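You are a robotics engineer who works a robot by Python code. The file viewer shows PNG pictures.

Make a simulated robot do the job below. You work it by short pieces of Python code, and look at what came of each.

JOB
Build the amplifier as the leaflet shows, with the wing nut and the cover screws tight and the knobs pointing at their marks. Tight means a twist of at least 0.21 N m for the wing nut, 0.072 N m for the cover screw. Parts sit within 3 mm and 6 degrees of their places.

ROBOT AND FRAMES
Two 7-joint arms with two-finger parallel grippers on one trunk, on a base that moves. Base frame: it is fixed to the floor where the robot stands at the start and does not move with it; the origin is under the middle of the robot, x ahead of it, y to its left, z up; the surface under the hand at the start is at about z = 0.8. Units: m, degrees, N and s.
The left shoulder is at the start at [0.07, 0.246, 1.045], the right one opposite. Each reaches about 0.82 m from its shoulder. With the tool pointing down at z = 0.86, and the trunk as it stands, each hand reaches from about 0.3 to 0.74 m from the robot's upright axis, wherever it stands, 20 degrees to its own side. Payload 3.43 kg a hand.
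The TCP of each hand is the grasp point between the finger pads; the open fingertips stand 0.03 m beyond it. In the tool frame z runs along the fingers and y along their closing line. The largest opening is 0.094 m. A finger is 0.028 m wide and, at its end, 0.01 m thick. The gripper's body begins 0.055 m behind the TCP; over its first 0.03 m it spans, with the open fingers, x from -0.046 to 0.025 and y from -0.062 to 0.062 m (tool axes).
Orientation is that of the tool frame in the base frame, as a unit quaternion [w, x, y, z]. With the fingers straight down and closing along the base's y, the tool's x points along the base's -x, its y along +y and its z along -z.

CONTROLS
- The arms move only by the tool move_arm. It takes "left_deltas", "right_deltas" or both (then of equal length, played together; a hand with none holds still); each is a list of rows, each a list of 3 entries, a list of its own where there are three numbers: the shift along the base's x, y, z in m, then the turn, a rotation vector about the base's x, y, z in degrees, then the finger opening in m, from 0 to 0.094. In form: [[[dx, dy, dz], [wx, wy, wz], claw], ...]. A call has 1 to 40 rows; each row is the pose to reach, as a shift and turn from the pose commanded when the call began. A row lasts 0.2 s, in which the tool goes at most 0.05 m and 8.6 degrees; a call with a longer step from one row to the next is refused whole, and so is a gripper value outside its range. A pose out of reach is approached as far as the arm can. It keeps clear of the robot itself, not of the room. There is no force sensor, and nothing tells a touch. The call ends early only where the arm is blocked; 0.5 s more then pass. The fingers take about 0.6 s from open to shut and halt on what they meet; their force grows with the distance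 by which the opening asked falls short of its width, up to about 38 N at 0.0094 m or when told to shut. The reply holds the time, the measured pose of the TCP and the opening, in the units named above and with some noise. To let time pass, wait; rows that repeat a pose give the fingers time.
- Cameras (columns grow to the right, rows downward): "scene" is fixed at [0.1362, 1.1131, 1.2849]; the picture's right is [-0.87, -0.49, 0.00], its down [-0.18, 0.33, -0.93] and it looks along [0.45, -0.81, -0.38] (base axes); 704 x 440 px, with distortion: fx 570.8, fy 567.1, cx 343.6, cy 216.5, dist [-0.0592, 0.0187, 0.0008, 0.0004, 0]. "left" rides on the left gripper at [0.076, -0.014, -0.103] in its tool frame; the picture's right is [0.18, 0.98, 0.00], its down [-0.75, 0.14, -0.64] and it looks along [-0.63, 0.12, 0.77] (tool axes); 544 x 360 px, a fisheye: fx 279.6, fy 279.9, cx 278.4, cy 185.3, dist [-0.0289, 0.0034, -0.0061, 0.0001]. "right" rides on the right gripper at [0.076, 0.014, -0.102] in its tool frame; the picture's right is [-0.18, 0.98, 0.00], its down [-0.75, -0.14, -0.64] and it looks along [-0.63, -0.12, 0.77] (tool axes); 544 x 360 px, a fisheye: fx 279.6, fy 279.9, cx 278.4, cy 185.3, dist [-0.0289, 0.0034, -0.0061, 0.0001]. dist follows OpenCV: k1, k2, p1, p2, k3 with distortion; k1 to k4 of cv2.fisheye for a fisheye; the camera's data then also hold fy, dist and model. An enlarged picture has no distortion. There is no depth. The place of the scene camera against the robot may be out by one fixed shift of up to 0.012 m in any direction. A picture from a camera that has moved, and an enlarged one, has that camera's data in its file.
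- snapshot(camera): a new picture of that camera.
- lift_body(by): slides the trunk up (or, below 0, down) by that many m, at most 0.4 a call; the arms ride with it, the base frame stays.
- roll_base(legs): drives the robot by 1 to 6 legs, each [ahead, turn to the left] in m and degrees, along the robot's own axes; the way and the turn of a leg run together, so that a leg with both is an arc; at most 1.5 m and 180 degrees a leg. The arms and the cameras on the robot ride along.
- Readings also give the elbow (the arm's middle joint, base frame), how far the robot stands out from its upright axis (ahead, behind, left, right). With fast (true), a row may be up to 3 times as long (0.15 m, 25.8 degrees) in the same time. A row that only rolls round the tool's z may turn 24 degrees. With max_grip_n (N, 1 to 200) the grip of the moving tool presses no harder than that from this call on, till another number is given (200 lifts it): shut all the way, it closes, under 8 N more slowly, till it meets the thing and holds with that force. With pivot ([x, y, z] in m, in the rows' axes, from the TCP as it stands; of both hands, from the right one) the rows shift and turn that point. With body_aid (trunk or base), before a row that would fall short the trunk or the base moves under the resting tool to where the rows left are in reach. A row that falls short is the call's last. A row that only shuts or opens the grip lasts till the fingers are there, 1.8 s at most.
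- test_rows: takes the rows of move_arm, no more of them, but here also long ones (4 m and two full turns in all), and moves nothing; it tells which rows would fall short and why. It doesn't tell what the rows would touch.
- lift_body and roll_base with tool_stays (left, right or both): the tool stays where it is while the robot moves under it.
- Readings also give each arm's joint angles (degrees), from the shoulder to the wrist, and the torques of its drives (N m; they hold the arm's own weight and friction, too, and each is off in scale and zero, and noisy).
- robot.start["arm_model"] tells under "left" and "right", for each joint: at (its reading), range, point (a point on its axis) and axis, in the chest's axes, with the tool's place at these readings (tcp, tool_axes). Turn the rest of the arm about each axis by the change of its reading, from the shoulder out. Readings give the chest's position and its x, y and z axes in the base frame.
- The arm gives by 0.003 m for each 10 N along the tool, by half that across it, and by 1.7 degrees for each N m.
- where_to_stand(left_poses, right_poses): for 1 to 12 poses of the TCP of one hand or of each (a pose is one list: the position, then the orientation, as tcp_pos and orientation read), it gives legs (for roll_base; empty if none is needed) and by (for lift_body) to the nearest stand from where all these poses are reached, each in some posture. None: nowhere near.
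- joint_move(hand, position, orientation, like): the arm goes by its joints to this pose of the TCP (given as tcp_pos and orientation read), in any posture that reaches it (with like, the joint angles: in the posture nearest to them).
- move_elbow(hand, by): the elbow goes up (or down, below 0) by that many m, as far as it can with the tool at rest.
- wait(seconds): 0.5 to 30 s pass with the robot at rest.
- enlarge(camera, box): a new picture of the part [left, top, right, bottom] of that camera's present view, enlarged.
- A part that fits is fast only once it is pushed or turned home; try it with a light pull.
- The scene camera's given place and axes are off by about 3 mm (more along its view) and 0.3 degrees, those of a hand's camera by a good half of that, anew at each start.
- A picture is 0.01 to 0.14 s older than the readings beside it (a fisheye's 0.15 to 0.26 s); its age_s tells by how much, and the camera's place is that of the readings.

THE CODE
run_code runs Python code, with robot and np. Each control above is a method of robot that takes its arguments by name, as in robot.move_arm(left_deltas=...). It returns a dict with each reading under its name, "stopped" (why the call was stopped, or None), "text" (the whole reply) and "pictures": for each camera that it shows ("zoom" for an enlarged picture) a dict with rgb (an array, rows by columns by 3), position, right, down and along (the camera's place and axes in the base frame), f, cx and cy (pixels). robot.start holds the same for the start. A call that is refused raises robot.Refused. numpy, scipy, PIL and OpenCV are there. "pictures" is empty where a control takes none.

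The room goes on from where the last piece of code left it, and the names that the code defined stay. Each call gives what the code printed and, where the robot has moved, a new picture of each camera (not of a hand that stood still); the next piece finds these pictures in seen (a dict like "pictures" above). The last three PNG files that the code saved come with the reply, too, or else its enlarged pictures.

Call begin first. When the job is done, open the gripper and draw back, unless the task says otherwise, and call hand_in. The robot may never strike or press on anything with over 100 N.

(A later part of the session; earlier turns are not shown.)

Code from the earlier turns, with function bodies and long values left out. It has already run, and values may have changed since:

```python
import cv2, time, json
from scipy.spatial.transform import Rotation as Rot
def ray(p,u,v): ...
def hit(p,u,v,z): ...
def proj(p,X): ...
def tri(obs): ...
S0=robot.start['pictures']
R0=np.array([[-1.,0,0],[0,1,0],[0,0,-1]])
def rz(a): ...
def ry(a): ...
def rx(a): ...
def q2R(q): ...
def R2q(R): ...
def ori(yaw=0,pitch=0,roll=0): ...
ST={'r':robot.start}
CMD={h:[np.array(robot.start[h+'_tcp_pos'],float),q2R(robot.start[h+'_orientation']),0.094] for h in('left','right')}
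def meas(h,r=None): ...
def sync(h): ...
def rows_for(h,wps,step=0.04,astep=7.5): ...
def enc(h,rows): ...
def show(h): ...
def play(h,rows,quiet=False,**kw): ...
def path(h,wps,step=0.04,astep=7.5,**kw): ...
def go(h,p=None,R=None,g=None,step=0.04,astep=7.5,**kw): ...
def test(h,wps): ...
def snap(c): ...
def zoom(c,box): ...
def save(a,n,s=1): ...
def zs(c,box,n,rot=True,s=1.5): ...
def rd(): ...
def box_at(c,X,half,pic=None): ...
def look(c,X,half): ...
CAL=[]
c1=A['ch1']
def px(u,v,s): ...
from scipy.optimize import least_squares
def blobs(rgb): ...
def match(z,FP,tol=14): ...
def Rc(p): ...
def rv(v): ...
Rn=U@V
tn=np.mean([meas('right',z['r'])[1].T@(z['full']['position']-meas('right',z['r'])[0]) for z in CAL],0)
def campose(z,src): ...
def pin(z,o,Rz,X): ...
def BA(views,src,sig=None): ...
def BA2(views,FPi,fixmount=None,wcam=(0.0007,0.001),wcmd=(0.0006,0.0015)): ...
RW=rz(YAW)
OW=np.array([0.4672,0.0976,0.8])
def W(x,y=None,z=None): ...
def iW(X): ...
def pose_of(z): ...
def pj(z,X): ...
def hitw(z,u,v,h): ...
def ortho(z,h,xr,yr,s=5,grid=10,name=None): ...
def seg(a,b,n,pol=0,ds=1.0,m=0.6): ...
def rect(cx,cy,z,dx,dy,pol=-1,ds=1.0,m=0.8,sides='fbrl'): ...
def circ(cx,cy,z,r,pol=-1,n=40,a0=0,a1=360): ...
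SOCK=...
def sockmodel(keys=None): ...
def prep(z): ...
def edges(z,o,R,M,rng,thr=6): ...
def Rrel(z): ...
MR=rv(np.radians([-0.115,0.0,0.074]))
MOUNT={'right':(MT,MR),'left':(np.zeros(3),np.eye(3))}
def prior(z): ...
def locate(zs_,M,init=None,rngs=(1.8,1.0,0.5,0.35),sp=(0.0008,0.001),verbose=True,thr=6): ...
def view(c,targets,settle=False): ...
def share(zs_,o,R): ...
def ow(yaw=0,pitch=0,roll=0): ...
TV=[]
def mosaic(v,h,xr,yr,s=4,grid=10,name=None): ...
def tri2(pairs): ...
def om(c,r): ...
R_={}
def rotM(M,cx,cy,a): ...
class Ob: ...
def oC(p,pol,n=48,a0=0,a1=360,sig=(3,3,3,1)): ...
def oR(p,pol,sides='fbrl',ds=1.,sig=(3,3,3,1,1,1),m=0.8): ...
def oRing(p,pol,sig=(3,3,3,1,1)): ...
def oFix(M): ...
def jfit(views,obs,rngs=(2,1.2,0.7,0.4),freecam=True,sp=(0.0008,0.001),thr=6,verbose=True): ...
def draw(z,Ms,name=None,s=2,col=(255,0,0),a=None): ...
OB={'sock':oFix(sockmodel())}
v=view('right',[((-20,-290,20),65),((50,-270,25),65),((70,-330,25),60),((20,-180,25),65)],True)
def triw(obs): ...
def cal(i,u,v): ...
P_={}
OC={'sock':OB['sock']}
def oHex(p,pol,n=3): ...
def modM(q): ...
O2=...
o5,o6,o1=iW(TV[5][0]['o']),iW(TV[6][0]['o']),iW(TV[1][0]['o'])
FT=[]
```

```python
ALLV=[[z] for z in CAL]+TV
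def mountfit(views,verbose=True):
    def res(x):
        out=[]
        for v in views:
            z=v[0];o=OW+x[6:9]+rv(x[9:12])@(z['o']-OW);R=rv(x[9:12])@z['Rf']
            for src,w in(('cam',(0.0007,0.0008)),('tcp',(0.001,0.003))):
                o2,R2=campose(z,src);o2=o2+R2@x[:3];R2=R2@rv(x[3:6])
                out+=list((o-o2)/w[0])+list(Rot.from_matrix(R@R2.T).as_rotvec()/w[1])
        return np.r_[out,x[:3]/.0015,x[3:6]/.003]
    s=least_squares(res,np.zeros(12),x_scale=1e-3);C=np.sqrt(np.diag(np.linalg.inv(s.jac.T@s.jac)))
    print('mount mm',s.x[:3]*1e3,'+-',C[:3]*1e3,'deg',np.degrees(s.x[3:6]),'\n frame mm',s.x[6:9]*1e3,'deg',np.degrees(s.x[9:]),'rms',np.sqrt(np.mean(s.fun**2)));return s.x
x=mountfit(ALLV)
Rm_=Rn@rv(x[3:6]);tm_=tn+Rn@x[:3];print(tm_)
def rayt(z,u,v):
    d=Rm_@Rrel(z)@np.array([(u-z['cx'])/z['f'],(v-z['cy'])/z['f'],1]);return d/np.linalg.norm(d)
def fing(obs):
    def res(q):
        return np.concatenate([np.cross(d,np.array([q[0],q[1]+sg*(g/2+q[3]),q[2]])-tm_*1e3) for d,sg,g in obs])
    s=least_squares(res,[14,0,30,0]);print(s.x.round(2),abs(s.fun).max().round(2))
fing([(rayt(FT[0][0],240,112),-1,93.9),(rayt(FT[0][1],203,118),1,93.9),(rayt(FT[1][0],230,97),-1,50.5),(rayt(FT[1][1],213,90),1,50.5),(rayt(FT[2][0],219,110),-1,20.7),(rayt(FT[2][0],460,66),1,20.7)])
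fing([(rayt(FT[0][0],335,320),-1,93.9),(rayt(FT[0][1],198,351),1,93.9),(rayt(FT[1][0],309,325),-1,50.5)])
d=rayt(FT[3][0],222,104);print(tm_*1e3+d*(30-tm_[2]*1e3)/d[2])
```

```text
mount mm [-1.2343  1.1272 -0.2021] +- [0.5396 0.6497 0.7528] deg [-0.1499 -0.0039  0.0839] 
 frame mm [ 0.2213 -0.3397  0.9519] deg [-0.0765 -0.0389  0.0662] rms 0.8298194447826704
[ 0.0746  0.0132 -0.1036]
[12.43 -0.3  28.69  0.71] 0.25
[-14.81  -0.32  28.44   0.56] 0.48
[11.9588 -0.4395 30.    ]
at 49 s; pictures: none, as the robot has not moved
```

```python
MOUNT['right']=(x[:3].copy(),rv(x[3:6]))
FR=(x[6:9].copy(),rv(x[9:12]))
TC={'right':(np.array([75.8,13.55,-102.5])/1e3,Rm_.copy())}
def prior(z):
    o,R=campose(z,'cam');t,r=MOUNT[z.get('cam','right')];o,R=o+R@t,R@r
    return OW+FR[1].T@(o-OW-FR[0]),FR[1].T@R
MAP={k:o.M() for k,o in OB.items() if k not in('sock',)}
for k in SOCK:MAP['S'+k]=sockmodel([k])
for k,(a,b) in dict(soFR=(-61,-96),soFL=(-61,96),soBR=(61,-96),soBL=(61,96)).items():MAP[k]=oHex([a,b,61,6.1,90],-1,5).M()
for k in('k1','k2','k3','rel'):MAP.pop(k)
def grab(c,boxes,pic=None):
    pic=pic or snap(c);out=[]
    for b in boxes:
        z=zoom(c,b);z['full']=pic;z['r']=ST['r'];z['cam']=c;z['cmd']=[CMD[c][0].copy(),CMD[c][1].copy(),CMD[c][2]];out.append(z)
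    return out
BOX=[[200,20,360,180],[70,0,220,150],[340,0,490,150]]
def toolof(v):
    c=v[0]['cam'];t,r=TC[c];R=v[0]['Rf']@r.T;return iW(v[0]['o']-R@t),R
def angs(R):
    E=RW.T@R@R0.T;a=Rot.from_matrix(E).as_euler('ZYX',degrees=True);return np.array([a[0],-a[1],a[2]])
LV={}
def where(c='right',boxes=None,verbose=True,keys=None,init=None):
    v=grab(c,boxes or BOX);M=np.vstack([m for k,m in MAP.items() if keys is None or k in keys])
    o,R=prior(v[0]);M=M[((W(M[:,:3])-o)@R[:,2])>0.03]
    locate(v,M,rngs=(2.5,1.4,0.7,0.35),verbose=verbose,init=init);LV[c]=v;p,R=toolof(v)
    if verbose:print('  tool',p.round(2),'ypr',angs(R).round(2),'| cmd',iW(CMD[c][0]).round(2),'| read',iW(meas(c)[0]).round(1),'gap',meas(c)[2])
    return p,R
def rel(c,d,dyaw=0,g=None,step=0.04,**kw):
    return go(c,CMD[c][0]+RW@np.array(d,float)/1e3,rz(dyaw)@CMD[c][1],g,step,quiet=True,**kw)
go('right',W(93,-246.7,110),ow(0,0),0.07,quiet=True);rd();where()
for d in ([0,.5,0],[0,.5,0],[0,.5,0],[0,-.5,0],[0,-.5,0],[.5,0,0],[.5,0,0],[-.5,0,0],[-.5,0,0],[0,0,-.5],[0,0,-.5],[0,0,.5]):
    rel('right',d);rd();p,R=where(verbose=False);print(d,p.round(2),(p-iW(CMD['right'][0])).round(2),angs(R).round(2))
```

```text
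loc n 839 inl 761 med 0.25 d mm [ 0.94  1.13 -0.77] deg [0.1  0.08 0.04]
  tool [  95.85 -245.98  109.38] ypr [-0.2   0.16  0.21] | cmd [  93.  -246.7  110. ] | read [  94.6 -245.9  109.4] gap 0.0699
[0, 0.5, 0] [  95.24 -246.27  109.52] [ 2.24 -0.07 -0.48] [-0.18  0.19  0.25]
[0, 0.5, 0] [  94.7  -245.52  110.32] [1.7  0.18 0.32] [-0.19  0.19  0.24]
[0, 0.5, 0] [  94.75 -245.45  110.07] [ 1.75 -0.25  0.07] [-0.19  0.19  0.24]
[0, -0.5, 0] [  93.6  -244.87  110.87] [0.6  0.83 0.87] [-0.19  0.17  0.24]
[0, -0.5, 0] [  94.13 -245.77  110.83] [1.13 0.43 0.83] [-0.2   0.18  0.24]
[0.5, 0, 0] [  94.68 -246.68  110.66] [ 1.18 -0.48  0.66] [-0.2   0.18  0.24]
[0.5, 0, 0] [  94.66 -246.66  110.69] [ 0.66 -0.46  0.69] [-0.2   0.19  0.24]
[-0.5, 0, 0] [  94.66 -246.65  110.67] [ 1.16 -0.45  0.67] [-0.19  0.18  0.24]
[-0.5, 0, 0] [  93.47 -246.06  110.47] [0.47 0.14 0.47] [-0.19  0.18  0.24]
[0, 0, -0.5] [  93.49 -246.08  110.52] [0.49 0.12 1.02] [-0.19  0.18  0.24]
[0, 0, -0.5] [  92.79 -246.3   108.67] [-0.21 -0.1  -0.33] [-0.19  0.18  0.24]
[0, 0, 0.5] [  93.35 -246.82  109.17] [ 0.35 -0.62 -0.33] [-0.2   0.19  0.24]
at 63 s; pictures: scene, right, 240_zoom.png, 241_zoom.png, 242_zoom.png
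```

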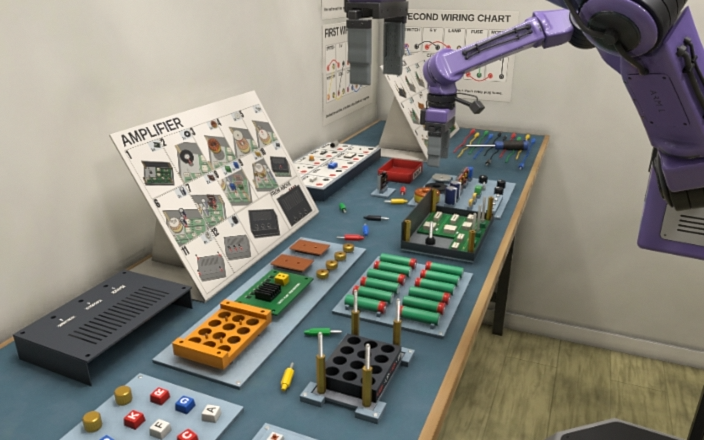

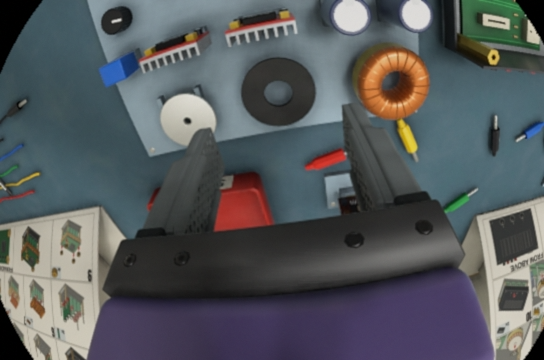

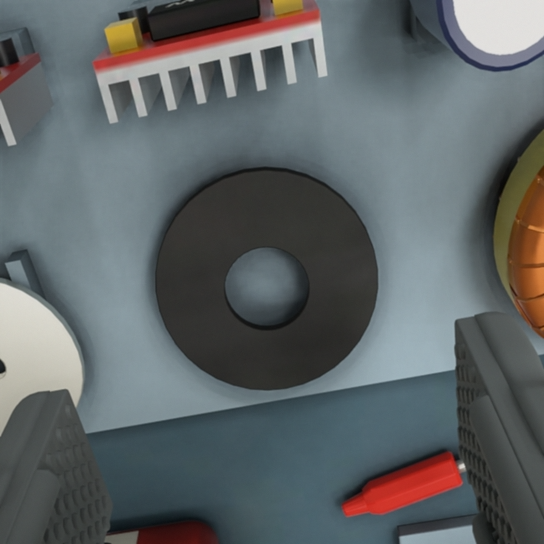

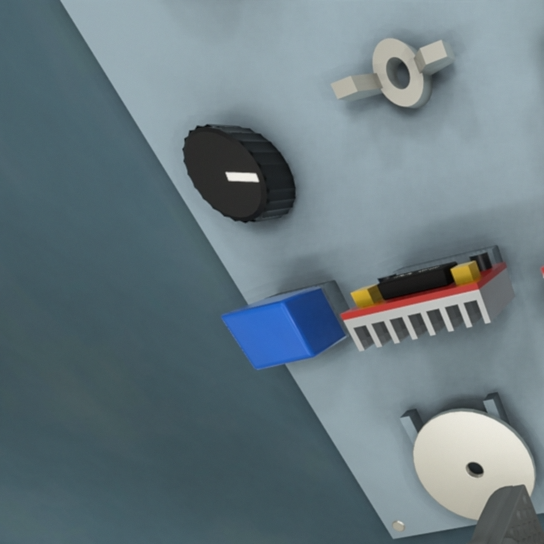

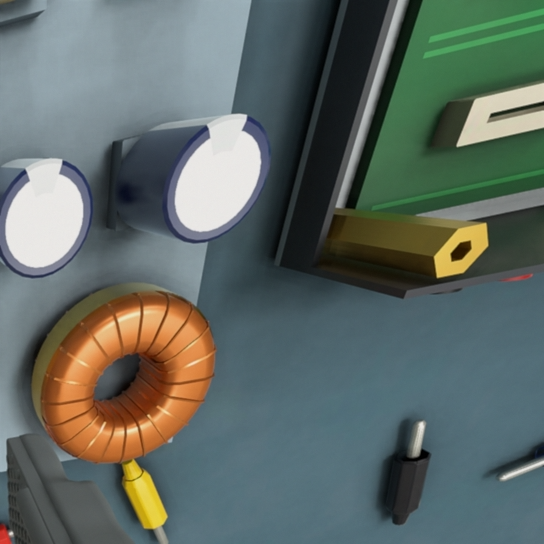

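```python
def pr(tag):
    p,R=where(verbose=False);z=LV['right'][0];o0,_=prior(z)
    print(tag,p.round(2),'true-cmd',(p-iW(CMD['right'][0])).round(2),'true-read',(p-iW(meas('right')[0])).round(1),'true-cam',(iW(z['o'])-iW(o0)).round(1),angs(R).round(2),ST['r']['right_joint angles'],ST['r']['chest position'],ST['r']['t'])
for i in range(2):rd();pr('wait')
for i in range(3):rel('right',[0,0,0]);pr('zero')
for i in range(3):
    p,R,g=CMD['right'];play('right',[(p,R,g)]*6,quiet=True);pr('zero x6')
for i in range(5):
    rel('right',[0,0,-2],step=0.0005);pr('slow -2')
for i in range(5):
    rel('right',[0,0,2]);pr('+2')
save(LV['right'][0]['rgb'],'a.png',0.3)
```

```text
wait [  93.28 -246.77  109.09] true-cmd [ 0.28 -0.57 -0.41] true-read [ 1.5 -0.   0.3] true-cam [-0.3  0.6 -0.6] [-0.19  0.18  0.24] [128.2, 14.7, 38.0, 76.6, -17.8, -80.5, 51.3] [0.0001, -0.0008, 1.0442] 63.1
wait [  93.29 -246.77  109.11] true-cmd [ 0.29 -0.57 -0.39] true-read [ 1.6 -0.   0.3] true-cam [-0.3  0.6 -0.6] [-0.19  0.18  0.24] [128.2, 14.7, 38.0, 76.6, -17.8, -80.5, 51.3] [0.0001, -0.0008, 1.0442] 63.6
zero [  93.29 -246.77  109.11] true-cmd [ 0.29 -0.57 -0.39] true-read [ 1.6 -0.   0.3] true-cam [-0.3  0.6 -0.6] [-0.19  0.18  0.24] [128.2, 14.7, 38.0, 76.6, -17.8, -80.5, 51.3] [0.0001, -0.0008, 1.0442] 63.9
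zero [  93.3  -246.78  109.12] true-cmd [ 0.3  -0.58 -0.38] true-read [1.6 0.  0.3] true-cam [-0.3  0.6 -0.6] [-0.19  0.18  0.24] [128.2, 14.7, 38.0, 76.6, -17.8, -80.5, 51.3] [0.0001, -0.0008, 1.0442] 64.2
zero [  93.29 -246.79  109.12] true-cmd [ 0.29 -0.59 -0.38] true-read [1.6 0.  0.3] true-cam [-0.3  0.6 -0.6] [-0.19  0.19  0.24] [128.2, 14.7, 38.0, 76.6, -17.8, -80.5, 51.3] [0.0001, -0.0008, 1.0442] 64.5
zero x6 [  93.3  -246.78  109.11] true-cmd [ 0.3  -0.58 -0.39] true-read [1.6 0.1 0.3] true-cam [-0.3  0.6 -0.6] [-0.19  0.18  0.24] [128.2, 14.7, 38.0, 76.6, -17.8, -80.5, 51.3] [0.0001, -0.0008, 1.0442] 65.8
zero x6 [  93.29 -246.77  109.11] true-cmd [ 0.29 -0.57 -0.39] true-read [ 1.6 -0.   0.3] true-cam [-0.3  0.6 -0.6] [-0.19  0.18  0.24] [128.2, 14.7, 38.0, 76.6, -17.8, -80.5, 51.3] [0.0001, -0.0008, 1.0442] 67.1
zero x6 [  93.29 -246.78  109.11] true-cmd [ 0.29 -0.58 -0.39] true-read [1.6 0.1 0.3] true-cam [-0.3  0.6 -0.6] [-0.19  0.18  0.24] [128.2, 14.7, 38.0, 76.6, -17.8, -80.5, 51.3] [0.0001, -0.0008, 1.0442] 68.4
slow -2 [  94.34 -246.47  108.05] true-cmd [ 1.34 -0.27  0.55] true-read [ 1.1 -0.4 -0.1] true-cam [0.6 0.7 0.2] [-0.22  0.19  0.25] [128.1, 14.6, 37.9, 76.5, -17.8, -80.4, 51.2] [0.0001, -0.0008, 1.0442] 69.6
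slow -2 [  93.29 -245.61  107.03] true-cmd [0.29 0.59 1.53] true-read [ 0.3 -0.8  0. ] true-cam [0.4 1.1 0.9] [-0.2   0.18  0.23] [128.0, 14.4, 37.9, 76.6, -17.9, -80.0, 51.3] [0.0001, -0.0008, 1.0442] 70.5
slow -2 [  94.08 -246.41  104.71] true-cmd [ 1.08 -0.21  1.21] true-read [0.9 0.3 1.2] true-cam [ 1.6 -0.1  0.4] [-0.2   0.19  0.25] [127.7, 14.4, 37.8, 76.5, -18.1, -79.8, 51.1] [0.0001, -0.0008, 1.0442] 71.6
slow -2 [  94.38 -246.31  102.52] true-cmd [ 1.38 -0.11  1.02] true-read [0.3 0.7 0.6] true-cam [ 0.2  1.2 -0.8] [-0.19  0.17  0.23] [127.5, 14.4, 37.7, 76.4, -18.2, -79.5, 50.9] [0.0001, -0.0008, 1.0442] 72.7
slow -2 [  94.62 -246.43  100.39] true-cmd [ 1.62 -0.23  0.89] true-read [ 0.7 -0.5  0.1] true-cam [-0.2  0.8 -1. ] [-0.2   0.19  0.25] [127.3, 14.3, 37.6, 76.4, -18.3, -79.2, 50.8] [0.0001, -0.0008, 1.0442] 73.8
+2 [  94.22 -246.62  100.31] true-cmd [ 1.22 -0.42 -1.19] true-read [ 1.3  0.  -0.3] true-cam [-0.7 -0.2 -1.2] [-0.18  0.19  0.23] [127.6, 14.4, 37.5, 76.6, -18.2, -79.3, 50.9] [0.0, -0.0008, 1.0442] 74.4
+2 [  93.92 -246.86  102.29] true-cmd [ 0.92 -0.66 -1.21] true-read [ 1.5  0.1 -1.3] true-cam [ 1.1  0.9 -1.7] [-0.19  0.2   0.23] [127.9, 14.5, 37.5, 76.9, -18.1, -79.4, 50.9] [0.0, -0.0008, 1.0442] 75.0
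+2 [  93.37 -247.18  104.94] true-cmd [ 0.37 -0.98 -0.56] true-read [ 1.5  0.6 -1.3] true-cam [-0.7  0.7 -1.3] [-0.2   0.18  0.24] [128.1, 14.5, 37.6, 76.7, -17.8, -79.8, 51.0] [0.0, -0.0008, 1.0442] 75.7
+2 [  93.49 -246.98  107.02] true-cmd [ 0.49 -0.78 -0.48] true-read [ 0.7 -0.  -1.8] true-cam [ 0.7  1.2 -0.3] [-0.2   0.18  0.26] [128.3, 14.5, 37.6, 76.6, -17.6, -80.1, 51.0] [0.0, -0.0008, 1.0442] 76.2
+2 [  93.67 -246.82  109.45] true-cmd [ 0.67 -0.62 -0.05] true-read [ 1.7  0.5 -0.5] true-cam [ 0.4  0.4 -0.5] [-0.21  0.19  0.26] [128.4, 14.4, 37.6, 76.5, -17.3, -80.4, 51.0] [0.0, -0.0008, 1.0442] 76.8
at 77 s; pictures: scene, a.png
```

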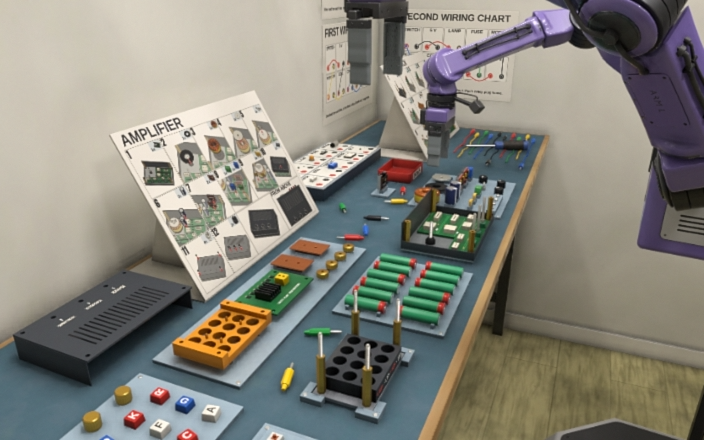

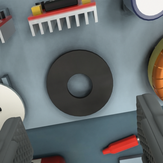

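```python
OFF={c:[np.zeros(3),np.eye(3)] for c in('left','right')}
def here(c='right',verbose=False,**kw):
    p,R=where(c,verbose=verbose,**kw);OFF[c]=[p-iW(CMD[c][0]),R@CMD[c][1].T];return p,R
def wp(c,p,R=None,g=None,step=0.04):
    return (W(np.array(p,float)-OFF[c][0]),None if R is None else OFF[c][1].T@R,g,step)
def mv(c,p,R=None,g=None,step=0.04,hold=1,**kw):
    rows=rows_for(c,[wp(c,p,R,g,step)]);return play(c,rows+[rows[-1]]*hold,quiet=True,**kw)
def servo(c,p,R,tol=(0.4,0.4,0.8),n=8,atol=0.25,verbose=True,**kw):
    p=np.array(p,float)
    for i in range(n+1):
        q,Q=here(c,**kw);e=q-p;ae=np.degrees(np.linalg.norm(Rot.from_matrix(Q@R.T).as_rotvec()))
        if (abs(e)<tol).all() and ae<atol or i==n:break
        if abs(e).max()>6:print('servo: large error',e);break
        r=mv(c,p,R)
        if r['stopped']:break
    if verbose:print('servo',i,'at',q.round(2),'err',e.round(2),'ypr',angs(Q).round(2),'gap',meas(c)[2])
    return q,Q
def grip(c,g,f=None,n=2):
    p,R,_=CMD[c];kw={} if f is None else {'max_grip_n':f};r=play(c,[(p,R,g)]*n,quiet=True,**kw);print('gap',meas(c)[2]);return r
def sz(Xw,half=35,name=None,s=1):
    u,v=proj(S0['scene'],W(Xw))[0];z=zoom('scene',[u-half*1.6,v-half,u+half*1.6,v+half])
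    if name:save(z['rgb'],name,s)
    return z
grip('right',0.066)
mv('right',[92.9,-246.7,65],ow());servo('right',[92.9,-246.7,65],ow())
mv('right',[92.9,-246.7,41],ow(),step=0.01);servo('right',[92.9,-246.7,41],ow(),tol=(.7,.5,.8))
save(LV['right'][0]['rgb'],'a.png');sz([93,-246,20],30,'b.png');
```

```text
gap 0.0658
servo 4 at [  93.2  -246.74   64.98] err [ 0.3  -0.04 -0.02] ypr [0.17 0.03 0.02] gap 0.0658
servo 3 at [  92.22 -247.15   40.96] err [-0.68 -0.45 -0.04] ypr [ 0.17  0.07 -0.05] gap 0.0658
at 84 s; pictures: scene, right, a.png, b.png
```

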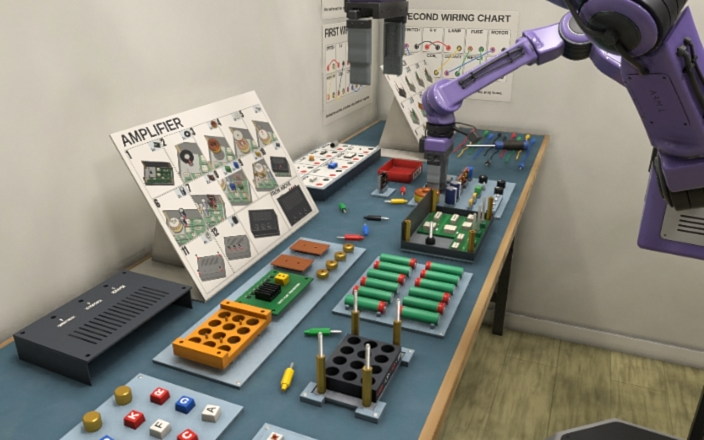

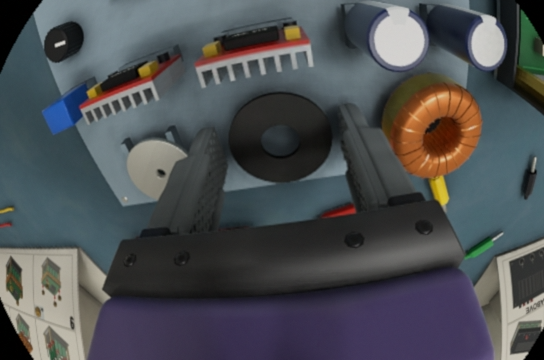

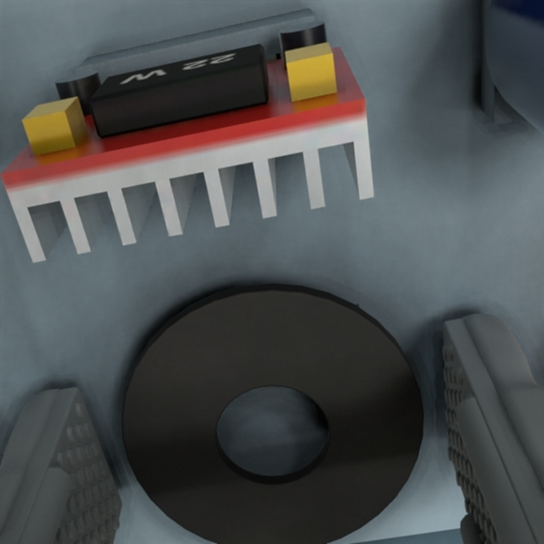

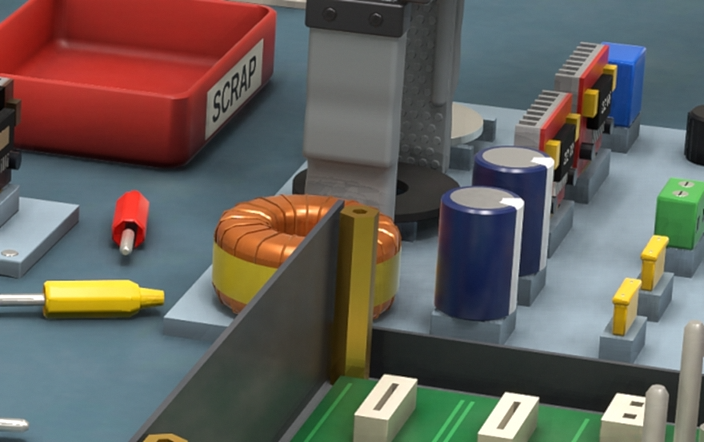

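```python
def handview(v):
    c=v[0]['cam'];t,r=TC[c];R=ow();vv=[dict(z) for z in v];share(vv,W(0,0,0)+R@t,R@r);return vv
def inhand(ob,v=None,c='right',rngs=(1.5,.8,.4,.3),name=None,box=[215,70,345,200],s=1.5):
    vv=handview(v or grab(c,[box]));jfit([vv],{'held':ob},freecam=False,rngs=rngs)
    if name:draw(vv[0],[ob.M()],name,s)
    return vv
def toW(q,p,R):return p+RW.T@R@ow().T@RW@np.array(q,float)
def toH(X,p,R):return RW.T@ow()@R.T@RW@(np.array(X,float)-p)
MAP.pop('pad')
grip('right',0.0,12,3);p,R=here(verbose=True)
q=toH(OB['pad'].p[:3],p,R);print(q)
mv('right',[92.9,-246.7,60],ow(),step=0.008);mv('right',[92.9,-246.7,115],ow(),step=0.025)
held=oRing([*q,28,10.35],1,sig=(2,2,.3,.2,.2));inhand(held,name='a.png');print(meas('right')[2])
```

```text
gap 0.0554
loc n 425 inl 379 med 0.28 d mm [ 0.82  0.86 -0.54] deg [-0.02 -0.12 -0.01]
  tool [  92.74 -247.02   40.7 ] ypr [ 0.16  0.03 -0.03] | cmd [  91.98 -246.83   41.26] | read [  92.  -247.5   40.8] gap 0.0554
[  0.1846   0.321  -24.9434]
held [  0.1    0.03 -24.82  28.26  10.31] n 67 inl 34
0.0554
at 88 s; pictures: scene, right, a.png
```

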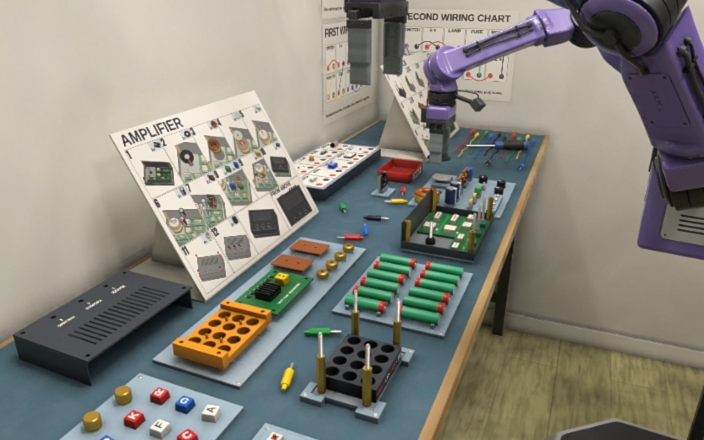

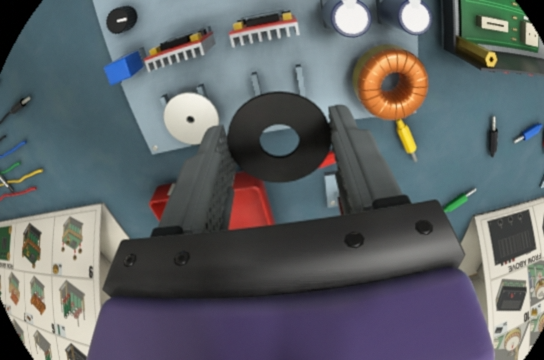

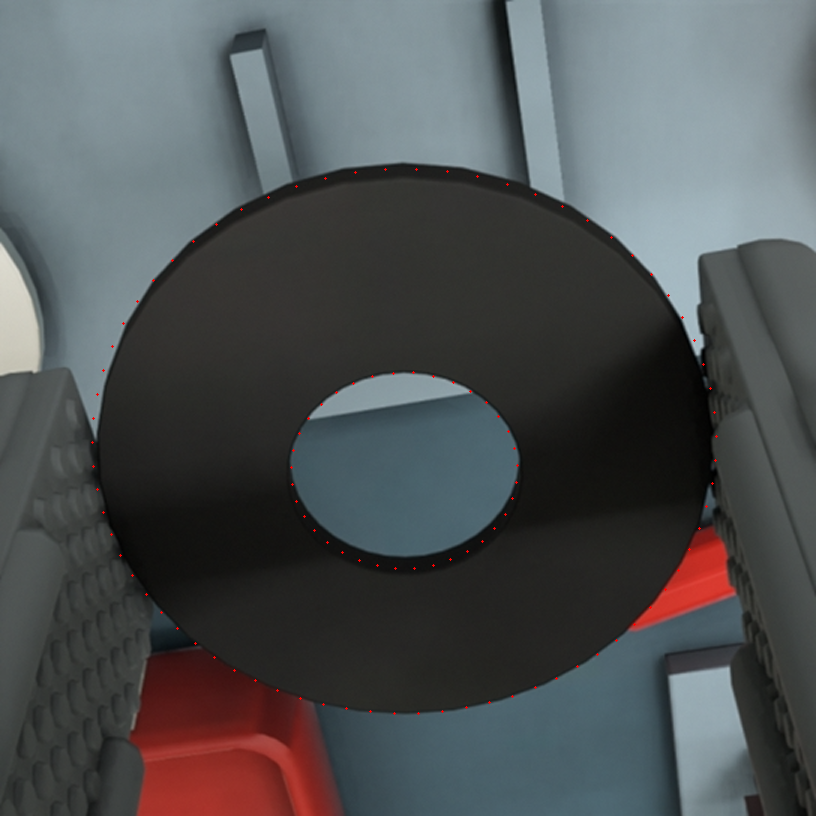

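```python
mv('right',[24,60,115],ow());servo('right',[24,60,115],ow(),tol=(.8,.8,1.5))
mv('right',[24,60,62],ow(),step=0.012);servo('right',[24,60,60],ow(),tol=(.5,.5,1.5))
save(LV['right'][0]['rgb'],'a.png');sz([24,60,30],30,'b.png');
```

```text
servo 8 at [ 23.61  62.35 115.15] err [-0.39  2.35  0.15] ypr [ 0.2   0.09 -0.59] gap 0.0554
servo 5 at [24.23 60.12 60.64] err [0.23 0.12 0.64] ypr [ 0.08  0.06 -0.08] gap 0.0554
at 101 s; pictures: scene, right, a.png, b.png
```

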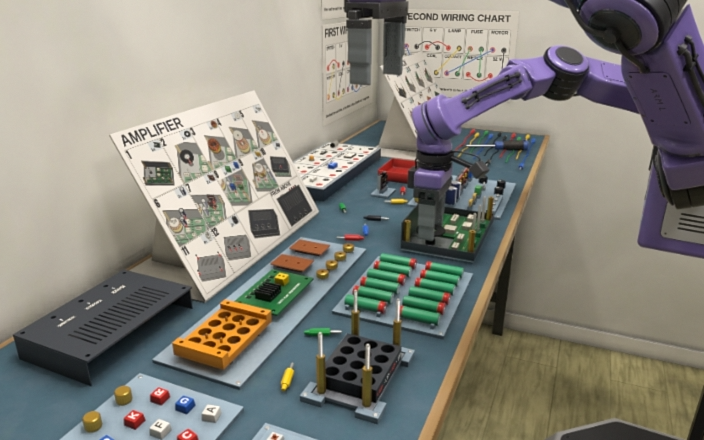

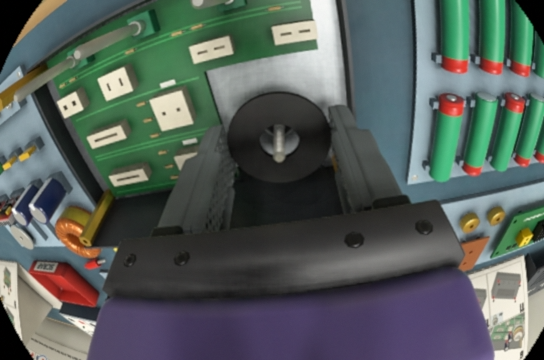

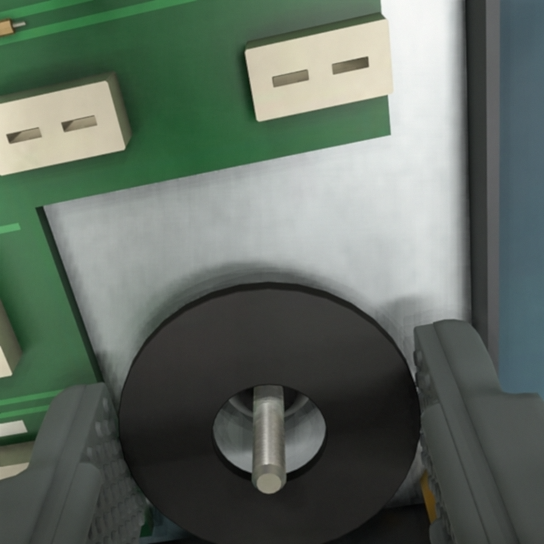

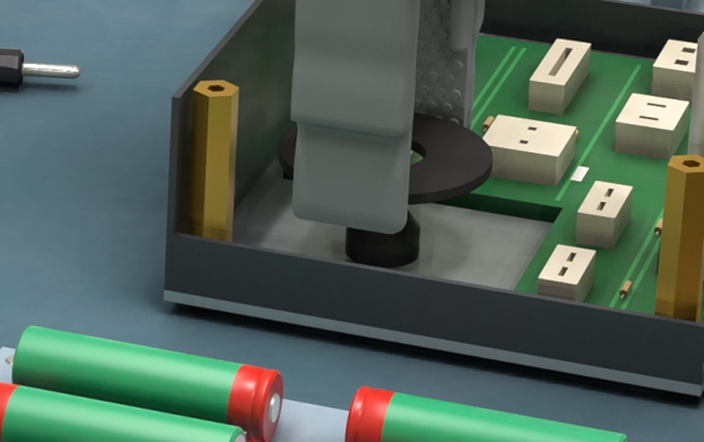

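```python
def servo(c,p,R,tol=(0.4,0.4,0.8),n=8,atol=0.25,verbose=True,gain=0.8,**kw):
    p=np.array(p,float);H=[]
    for i in range(n+1):
        o0=OFF[c][0].copy();q,Q=here(c,**kw);e=q-p;av=np.degrees(Rot.from_matrix(Q@R.T).as_rotvec());ae=np.linalg.norm(av);H.append(np.r_[e,av].round(2))
        if (abs(e)<tol).all() and ae<atol or i==n:break
        if abs(e).max()>6:print('servo: large error',e);break
        r=go(c,CMD[c][0]-RW@e*gain/1e3,rv(-np.radians(av)*gain*(ae>atol*.6))@CMD[c][1],quiet=True);r=r if r['stopped'] else rd()
        if r['stopped']:break
    if verbose:print('servo',i,'at',q.round(2),'err',e.round(2),'ypr',angs(Q).round(2),'gap',meas(c)[2])
    if verbose>1 or (verbose and i==n):print(np.array(H))
    return q,Q
show('right')
mv('right',[24,60,46],ow(),step=0.005);servo('right',[24,60,46],ow(),tol=(.5,.5,.8),verbose=2)
sz([24,60,30],30,'b.png')
grip('right',0.060,None,3)
mv('right',[24,60,120],ow(),step=0.02);here(verbose=True);save(LV['right'][0]['rgb'],'a.png');sz([24,60,30],30,'c.png');
```

```text
right t 100.8 p [0.4841 0.1599 0.8597] err mm [-0.7 -0.6  0.5] aerr [-0.08 -0.12  0.07] gap 0.0554 q [106.2, -18.1, 66.8, 54.8, -32.8, -92.5, 88.3]
servo 7 at [23.91 59.58 46.18] err [-0.09 -0.42  0.18] ypr [-0.14  0.02 -0.04] gap 0.0554
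[[ 0.8   0.71  0.33 -0.3   0.29 -0.31]
 [-0.04  0.23 -0.99  0.39  0.07 -0.3 ]
 [ 0.44 -0.2  -0.65 -0.07 -0.15  0.2 ]
 [-0.78  0.57  0.1  -0.06 -0.16  0.2 ]
 [ 0.24 -0.63 -0.29 -0.32  0.3  -0.29]
 [ 0.23  0.28 -0.1   0.27  0.1   0.17]
 [-0.64  0.29  0.47 -0.04 -0.02 -0.13]
 [-0.09 -0.42  0.18 -0.04 -0.03 -0.14]]
gap 0.0604
loc n 818 inl 805 med 0.41 d mm [-0.05  0.14 -0.51] deg [ 0.02 -0.02 -0.04]
  tool [ 25.81  60.03 120.44] ypr [-0.1   0.14  0.  ] | cmd [ 23.58  60.1  119.25] | read [ 25.1  60.8 120.5] gap 0.0604
at 112 s; pictures: scene, right, b.png, a.png, c.png
```

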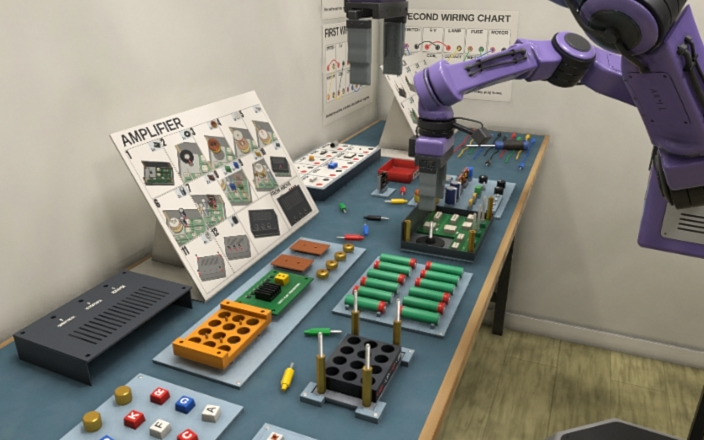

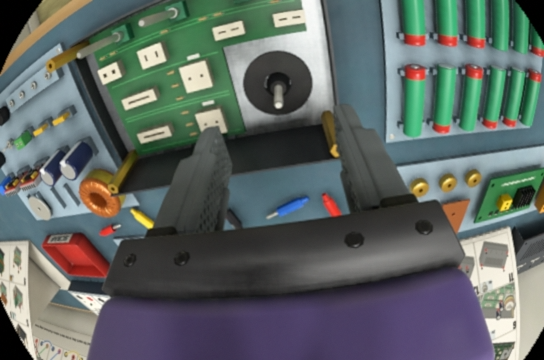

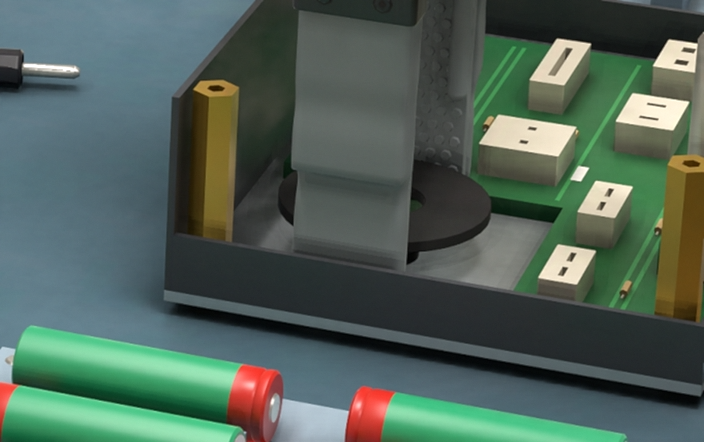

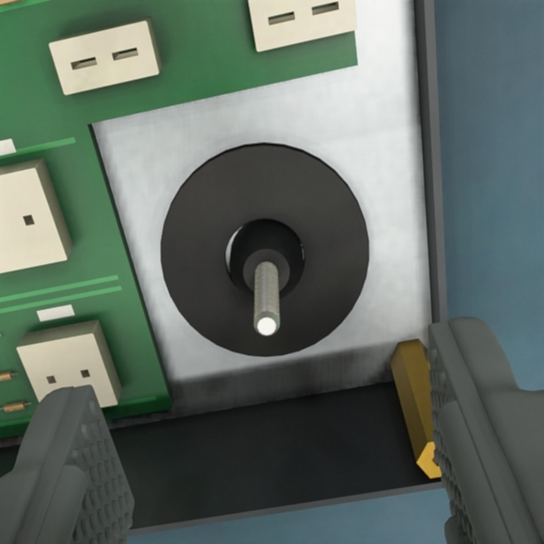

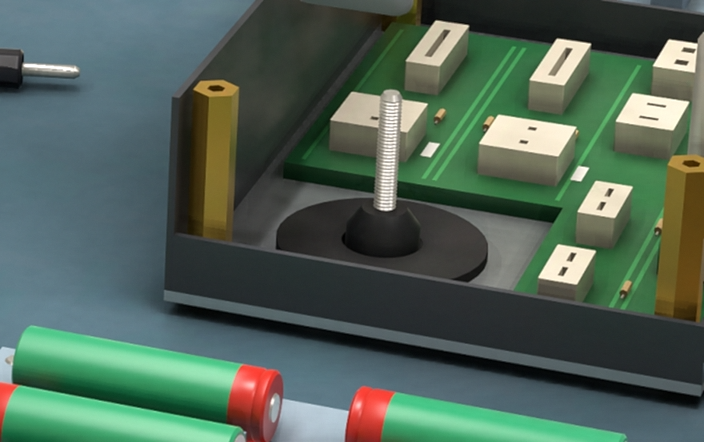

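```python
import inspect
_s=servo
def servo(c,p,R,tol=(0.4,0.4,0.8),n=8,atol=0.5,verbose=True,gain=0.8,**kw):
    p=np.array(p,float);H=[]
    for i in range(n+1):
        q,Q=here(c,**kw);e=q-p;av=np.degrees(Rot.from_matrix(Q@R.T).as_rotvec());ae=np.linalg.norm(av);H.append(np.r_[e,av].round(2))
        if (abs(e)<tol).all() and ae<atol or i==n:break
        if abs(e).max()>6:print('servo: large error',e);break
        r=go(c,CMD[c][0]-RW@e*gain/1e3,rv(-np.radians(av)*gain*(ae>atol))@CMD[c][1],quiet=True);r=r if r['stopped'] else rd()
        if r['stopped']:break
    if verbose:print('servo',i,'at',q.round(2),'err',e.round(2),'ypr',angs(Q).round(2),'gap',meas(c)[2])
    if verbose>1 or (verbose and i==n):print(np.array(H))
    return q,Q
mv('right',[91.5,-161,120],ow(),0.070);mv('right',[91.5,-161,80],ow());servo('right',[91.5,-161,80],ow(),tol=(1,1,1.5))
v=LV['right']
mosaic(v,24,(50,135),(-205,-115),8,name='a.png');print(iW(v[0]['o']))
z=sz([91,-161,20],18,'b.png')
```

```text
servo 1 at [  90.8  -161.76   80.7 ] err [-0.7  -0.76  0.7 ] ypr [-0.11  0.02  0.  ] gap 0.0706
[  14.9932 -148.0645  183.1796]
at 117 s; pictures: scene, right, a.png, b.png
```

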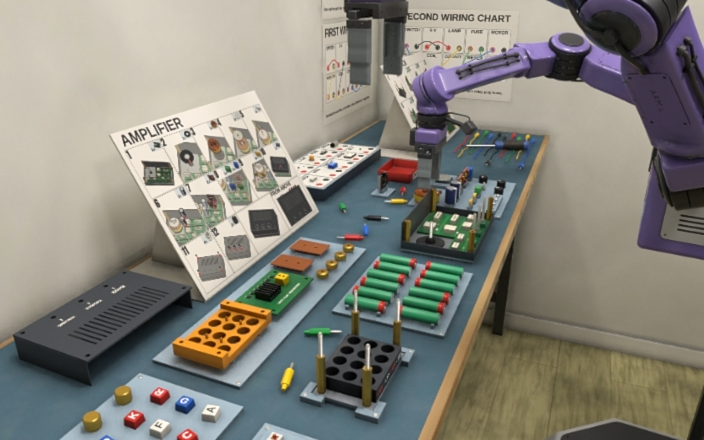

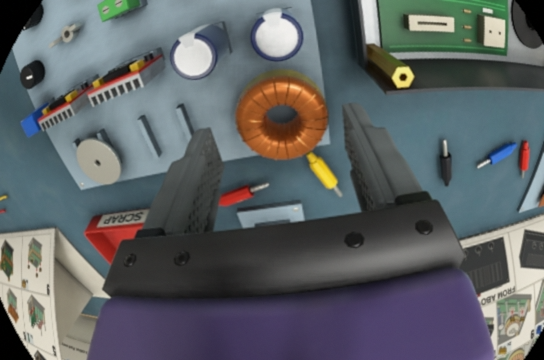

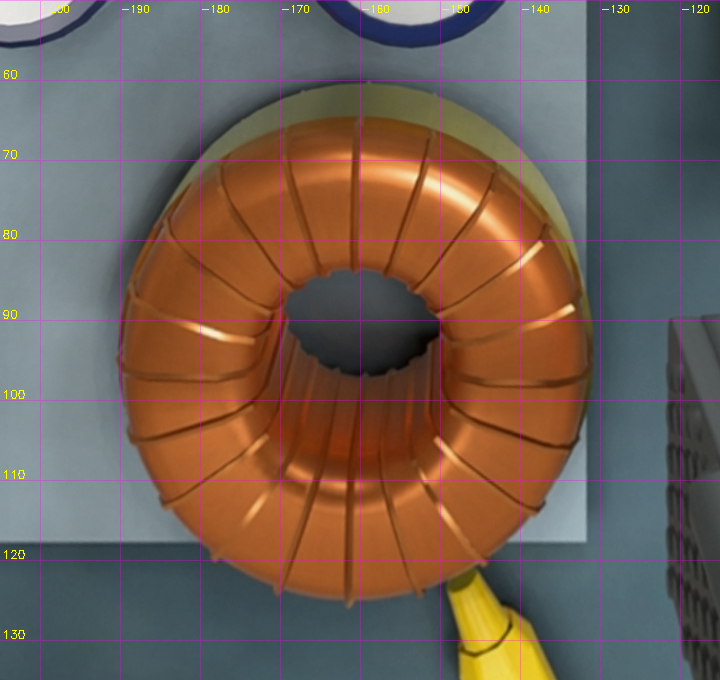

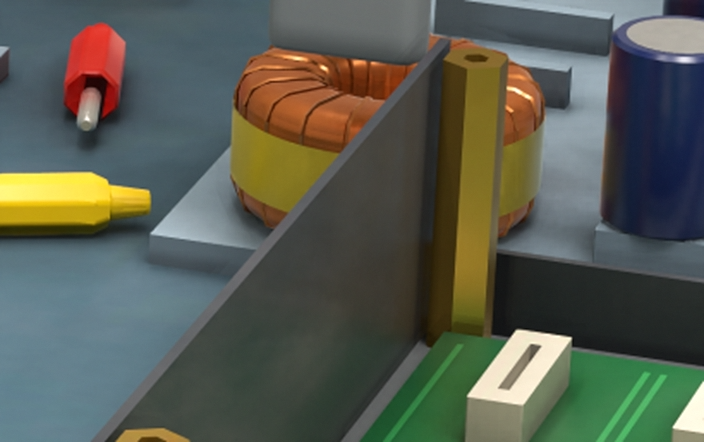

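```python
mv('right',[93.7,-160.7,44],ow(),step=0.01);servo('right',[93.7,-160.7,44],ow(),tol=(.8,.5,.8))
grip('right',0.0,30,3);p,R=here(verbose=True)
a=grab('right',[[215,70,345,200]])[0]['rgb']
mv('right',[93.7,-160.7,60],None,step=0.006);mv('right',[93.7,-160.7,125],None,step=0.02)
b=grab('right',[[215,70,345,200]])[0]['rgb'];save(np.hstack([a,b]),'a.png');show('right');print(ST['r']['right_joint torques'])
```

```text
servo 6 at [  93.89 -160.42   43.72] err [ 0.19  0.28 -0.28] ypr [ 0.4  -0.01 -0.02] gap 0.0706
gap 0.0585
loc n 378 inl 284 med 0.52 d mm [ 1.04 -0.96 -1.26] deg [-0.04 -0.05  0.04]
  tool [  93.46 -160.48   43.48] ypr [ 0.41 -0.07 -0.05] | cmd [  93.06 -160.23   42.98] | read [  92.6 -161.2   43.1] gap 0.0585
right t 128.3 p [ 0.5743 -0.0511  0.9237] err mm [-1.9  1.5 -0.8] aerr [-0.25 -0.02  0.11] gap 0.0585 q [112.7, 13.8, 66.9, 70.0, -32.8, -99.3, 74.1]
[19.52, 2.03, 7.35, -3.97, 0.06, -0.14, 0.03]
at 128 s; pictures: scene, right, a.png
```

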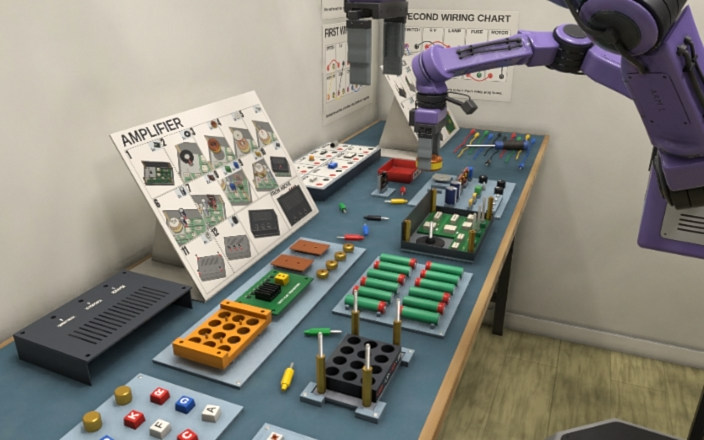

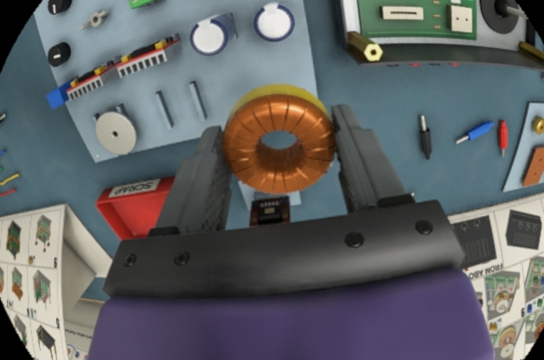

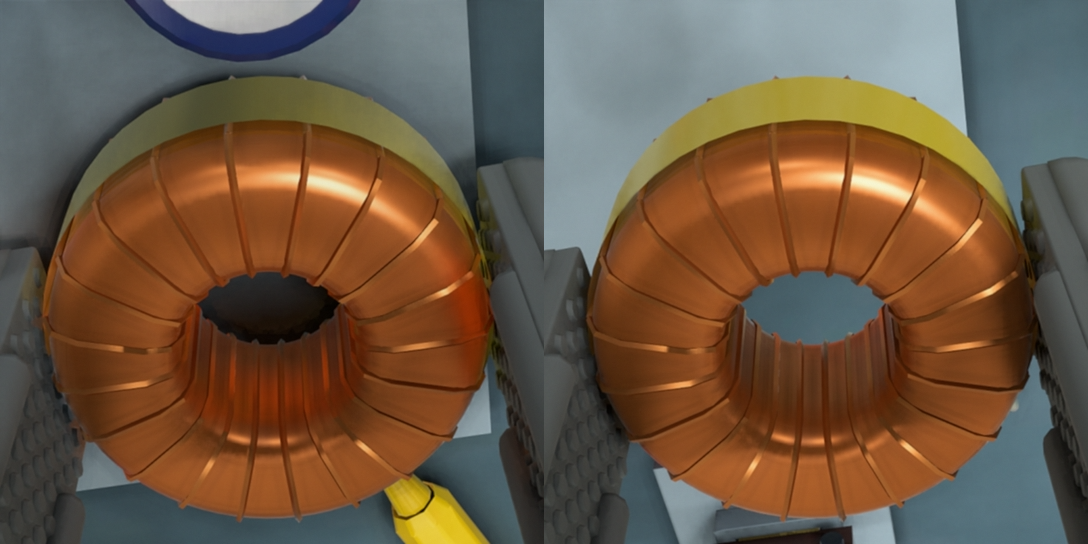

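```python
mv('right',[23.8,60.2,125],ow(),step=0.03);servo('right',[23.8,60.2,125],ow(),tol=(1,1,2))
mv('right',[23.8,60.2,66],None,step=0.012);servo('right',[23.8,60.2,66],ow(),tol=(.6,.5,1.5))
def creep(c,n,dz=-1.5,xy=None,lag=None,**kw):
    p0,_=here(c,**kw);o0=OFF[c][0][2]
    for i in range(n):
        p=iW(CMD[c][0])+OFF[c][0]
        d=[0,0,dz] if xy is None else [0.6*(xy[0]-p[0]),0.6*(xy[1]-p[1]),dz]
        r=rel(c,d,step=0.003);rd();p,R=here(c,**kw)
        print('true',p.round(2),'off',OFF[c][0].round(2),angs(R).round(2),'tq',ST['r'][c+'_joint torques'],meas(c)[2])
        if r['stopped'] or (lag and OFF[c][0][2]-o0>lag):break
    return p,R
mv('right',[23.8,60.2,54],None,step=0.005)
creep('right',6,xy=(23.8,60.2),lag=2)
save(LV['right'][0]['rgb'],'a.png');sz([24,60,30],25,'b.png');
```

```text
servo 4 at [ 24.29  59.69 124.44] err [ 0.49 -0.51 -0.56] ypr [-0.15  0.01  0.16] gap 0.0585
servo 2 at [23.99 59.82 65.33] err [ 0.19 -0.38 -0.67] ypr [-0.18 -0.09  0.19] gap 0.0585
true [24.29 59.63 52.34] off [ 2.42 -0.5   0.25] [-0.2  -0.06  0.14] tq [16.65, 4.41, 5.96, -4.34, -0.01, -0.02, -0.01] 0.0585
true [24.21 59.88 51.08] off [ 2.63 -0.59  0.49] [-0.18 -0.1   0.15] tq [16.75, 4.33, 6.14, -4.31, -0.02, -0.04, 0.01] 0.0585
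true [23.63 60.35 50.65] off [ 2.3  -0.32  1.57] [-0.25  0.24  0.15] tq [15.54, 3.18, 6.57, -2.4, 0.83, 0.04, 0.02] 0.0585
true [23.73 60.42 48.76] off [ 2.29 -0.15  1.17] [-0.24  0.11  0.08] tq [15.66, 3.04, 6.64, -3.44, 0.63, 0.28, 0.01] 0.0585
true [23.68 60.25 47.5 ] off [ 2.2  -0.19  1.41] [-0.23  0.16  0.23] tq [14.68, 3.26, 5.72, -2.69, 0.67, -0.28, -0.01] 0.0585
true [23.75 60.41 47.38] off [2.21 0.   2.79] [-0.23  0.05  0.  ] tq [13.84, 2.5, 5.46, -2.67, 0.62, 0.19, 0.02] 0.0585
at 147 s; pictures: scene, right, a.png, b.png
```

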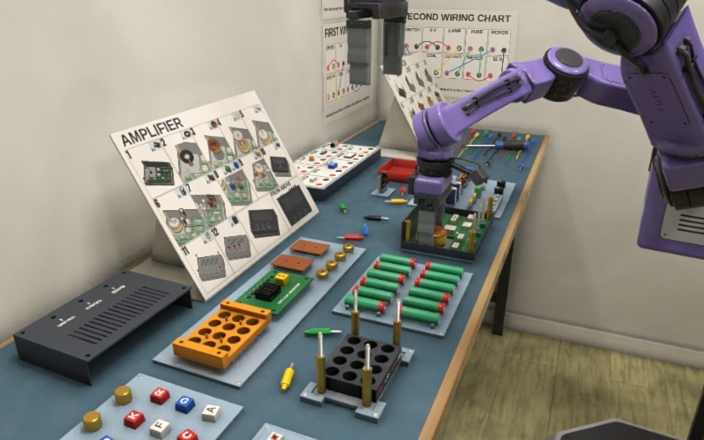

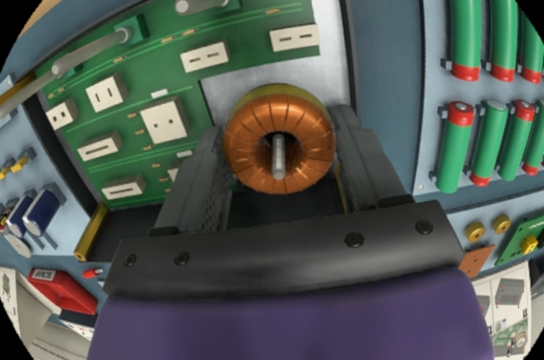

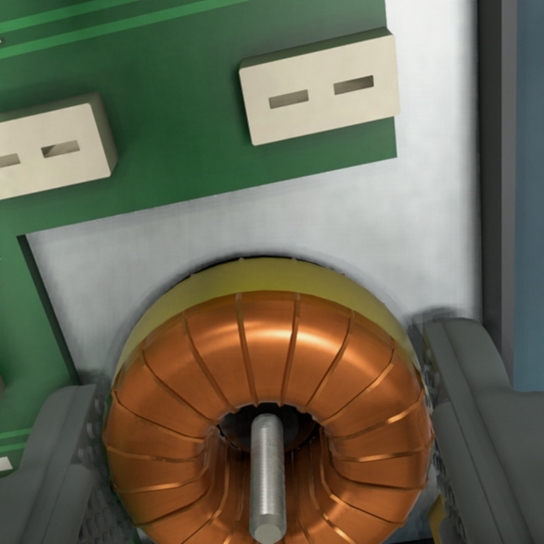

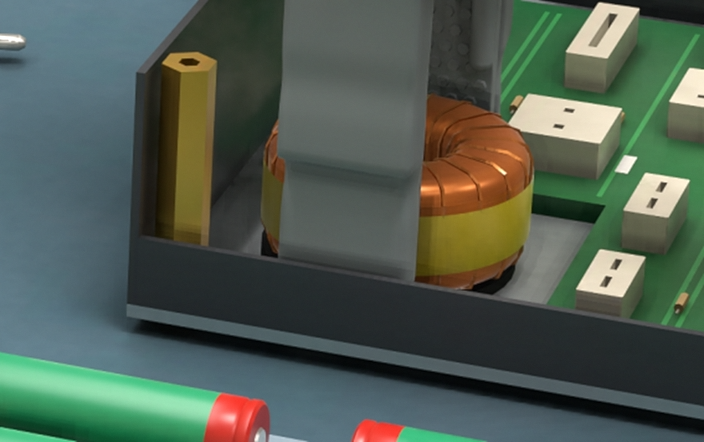

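```python
rel('right',[0,0,1]);grip('right',0.062,None,3)
mv('right',[23.8,60,70],None,step=0.008);mv('right',[23.8,60,120],None,step=0.03);here(verbose=True);save(LV['right'][0]['rgb'],'a.png');sz([24,60,30],25,'b.png')
mv('right',[99.6,-322.6,120],ow(),0.060);mv('right',[99.6,-322.6,65],ow());servo('right',[99.6,-322.6,65],ow(),tol=(1,1,1.5))
save(LV['right'][0]['rgb'],'c.png')
```

```text
gap 0.0623
loc n 821 inl 790 med 0.47 d mm [-0.31 -1.55 -0.93] deg [ 0.22 -0.04  0.04]
  tool [ 22.89  58.98 118.28] ypr [-0.05  0.05  0.51] | cmd [ 21.59  60.   117.21] | read [ 23.3  61.1 118.6] gap 0.0623
servo 1 at [  99.66 -321.95   64.59] err [ 0.06  0.65 -0.41] ypr [ 0.04 -0.1  -0.18] gap 0.0603
at 156 s; pictures: scene, right, a.png, b.png, c.png
```

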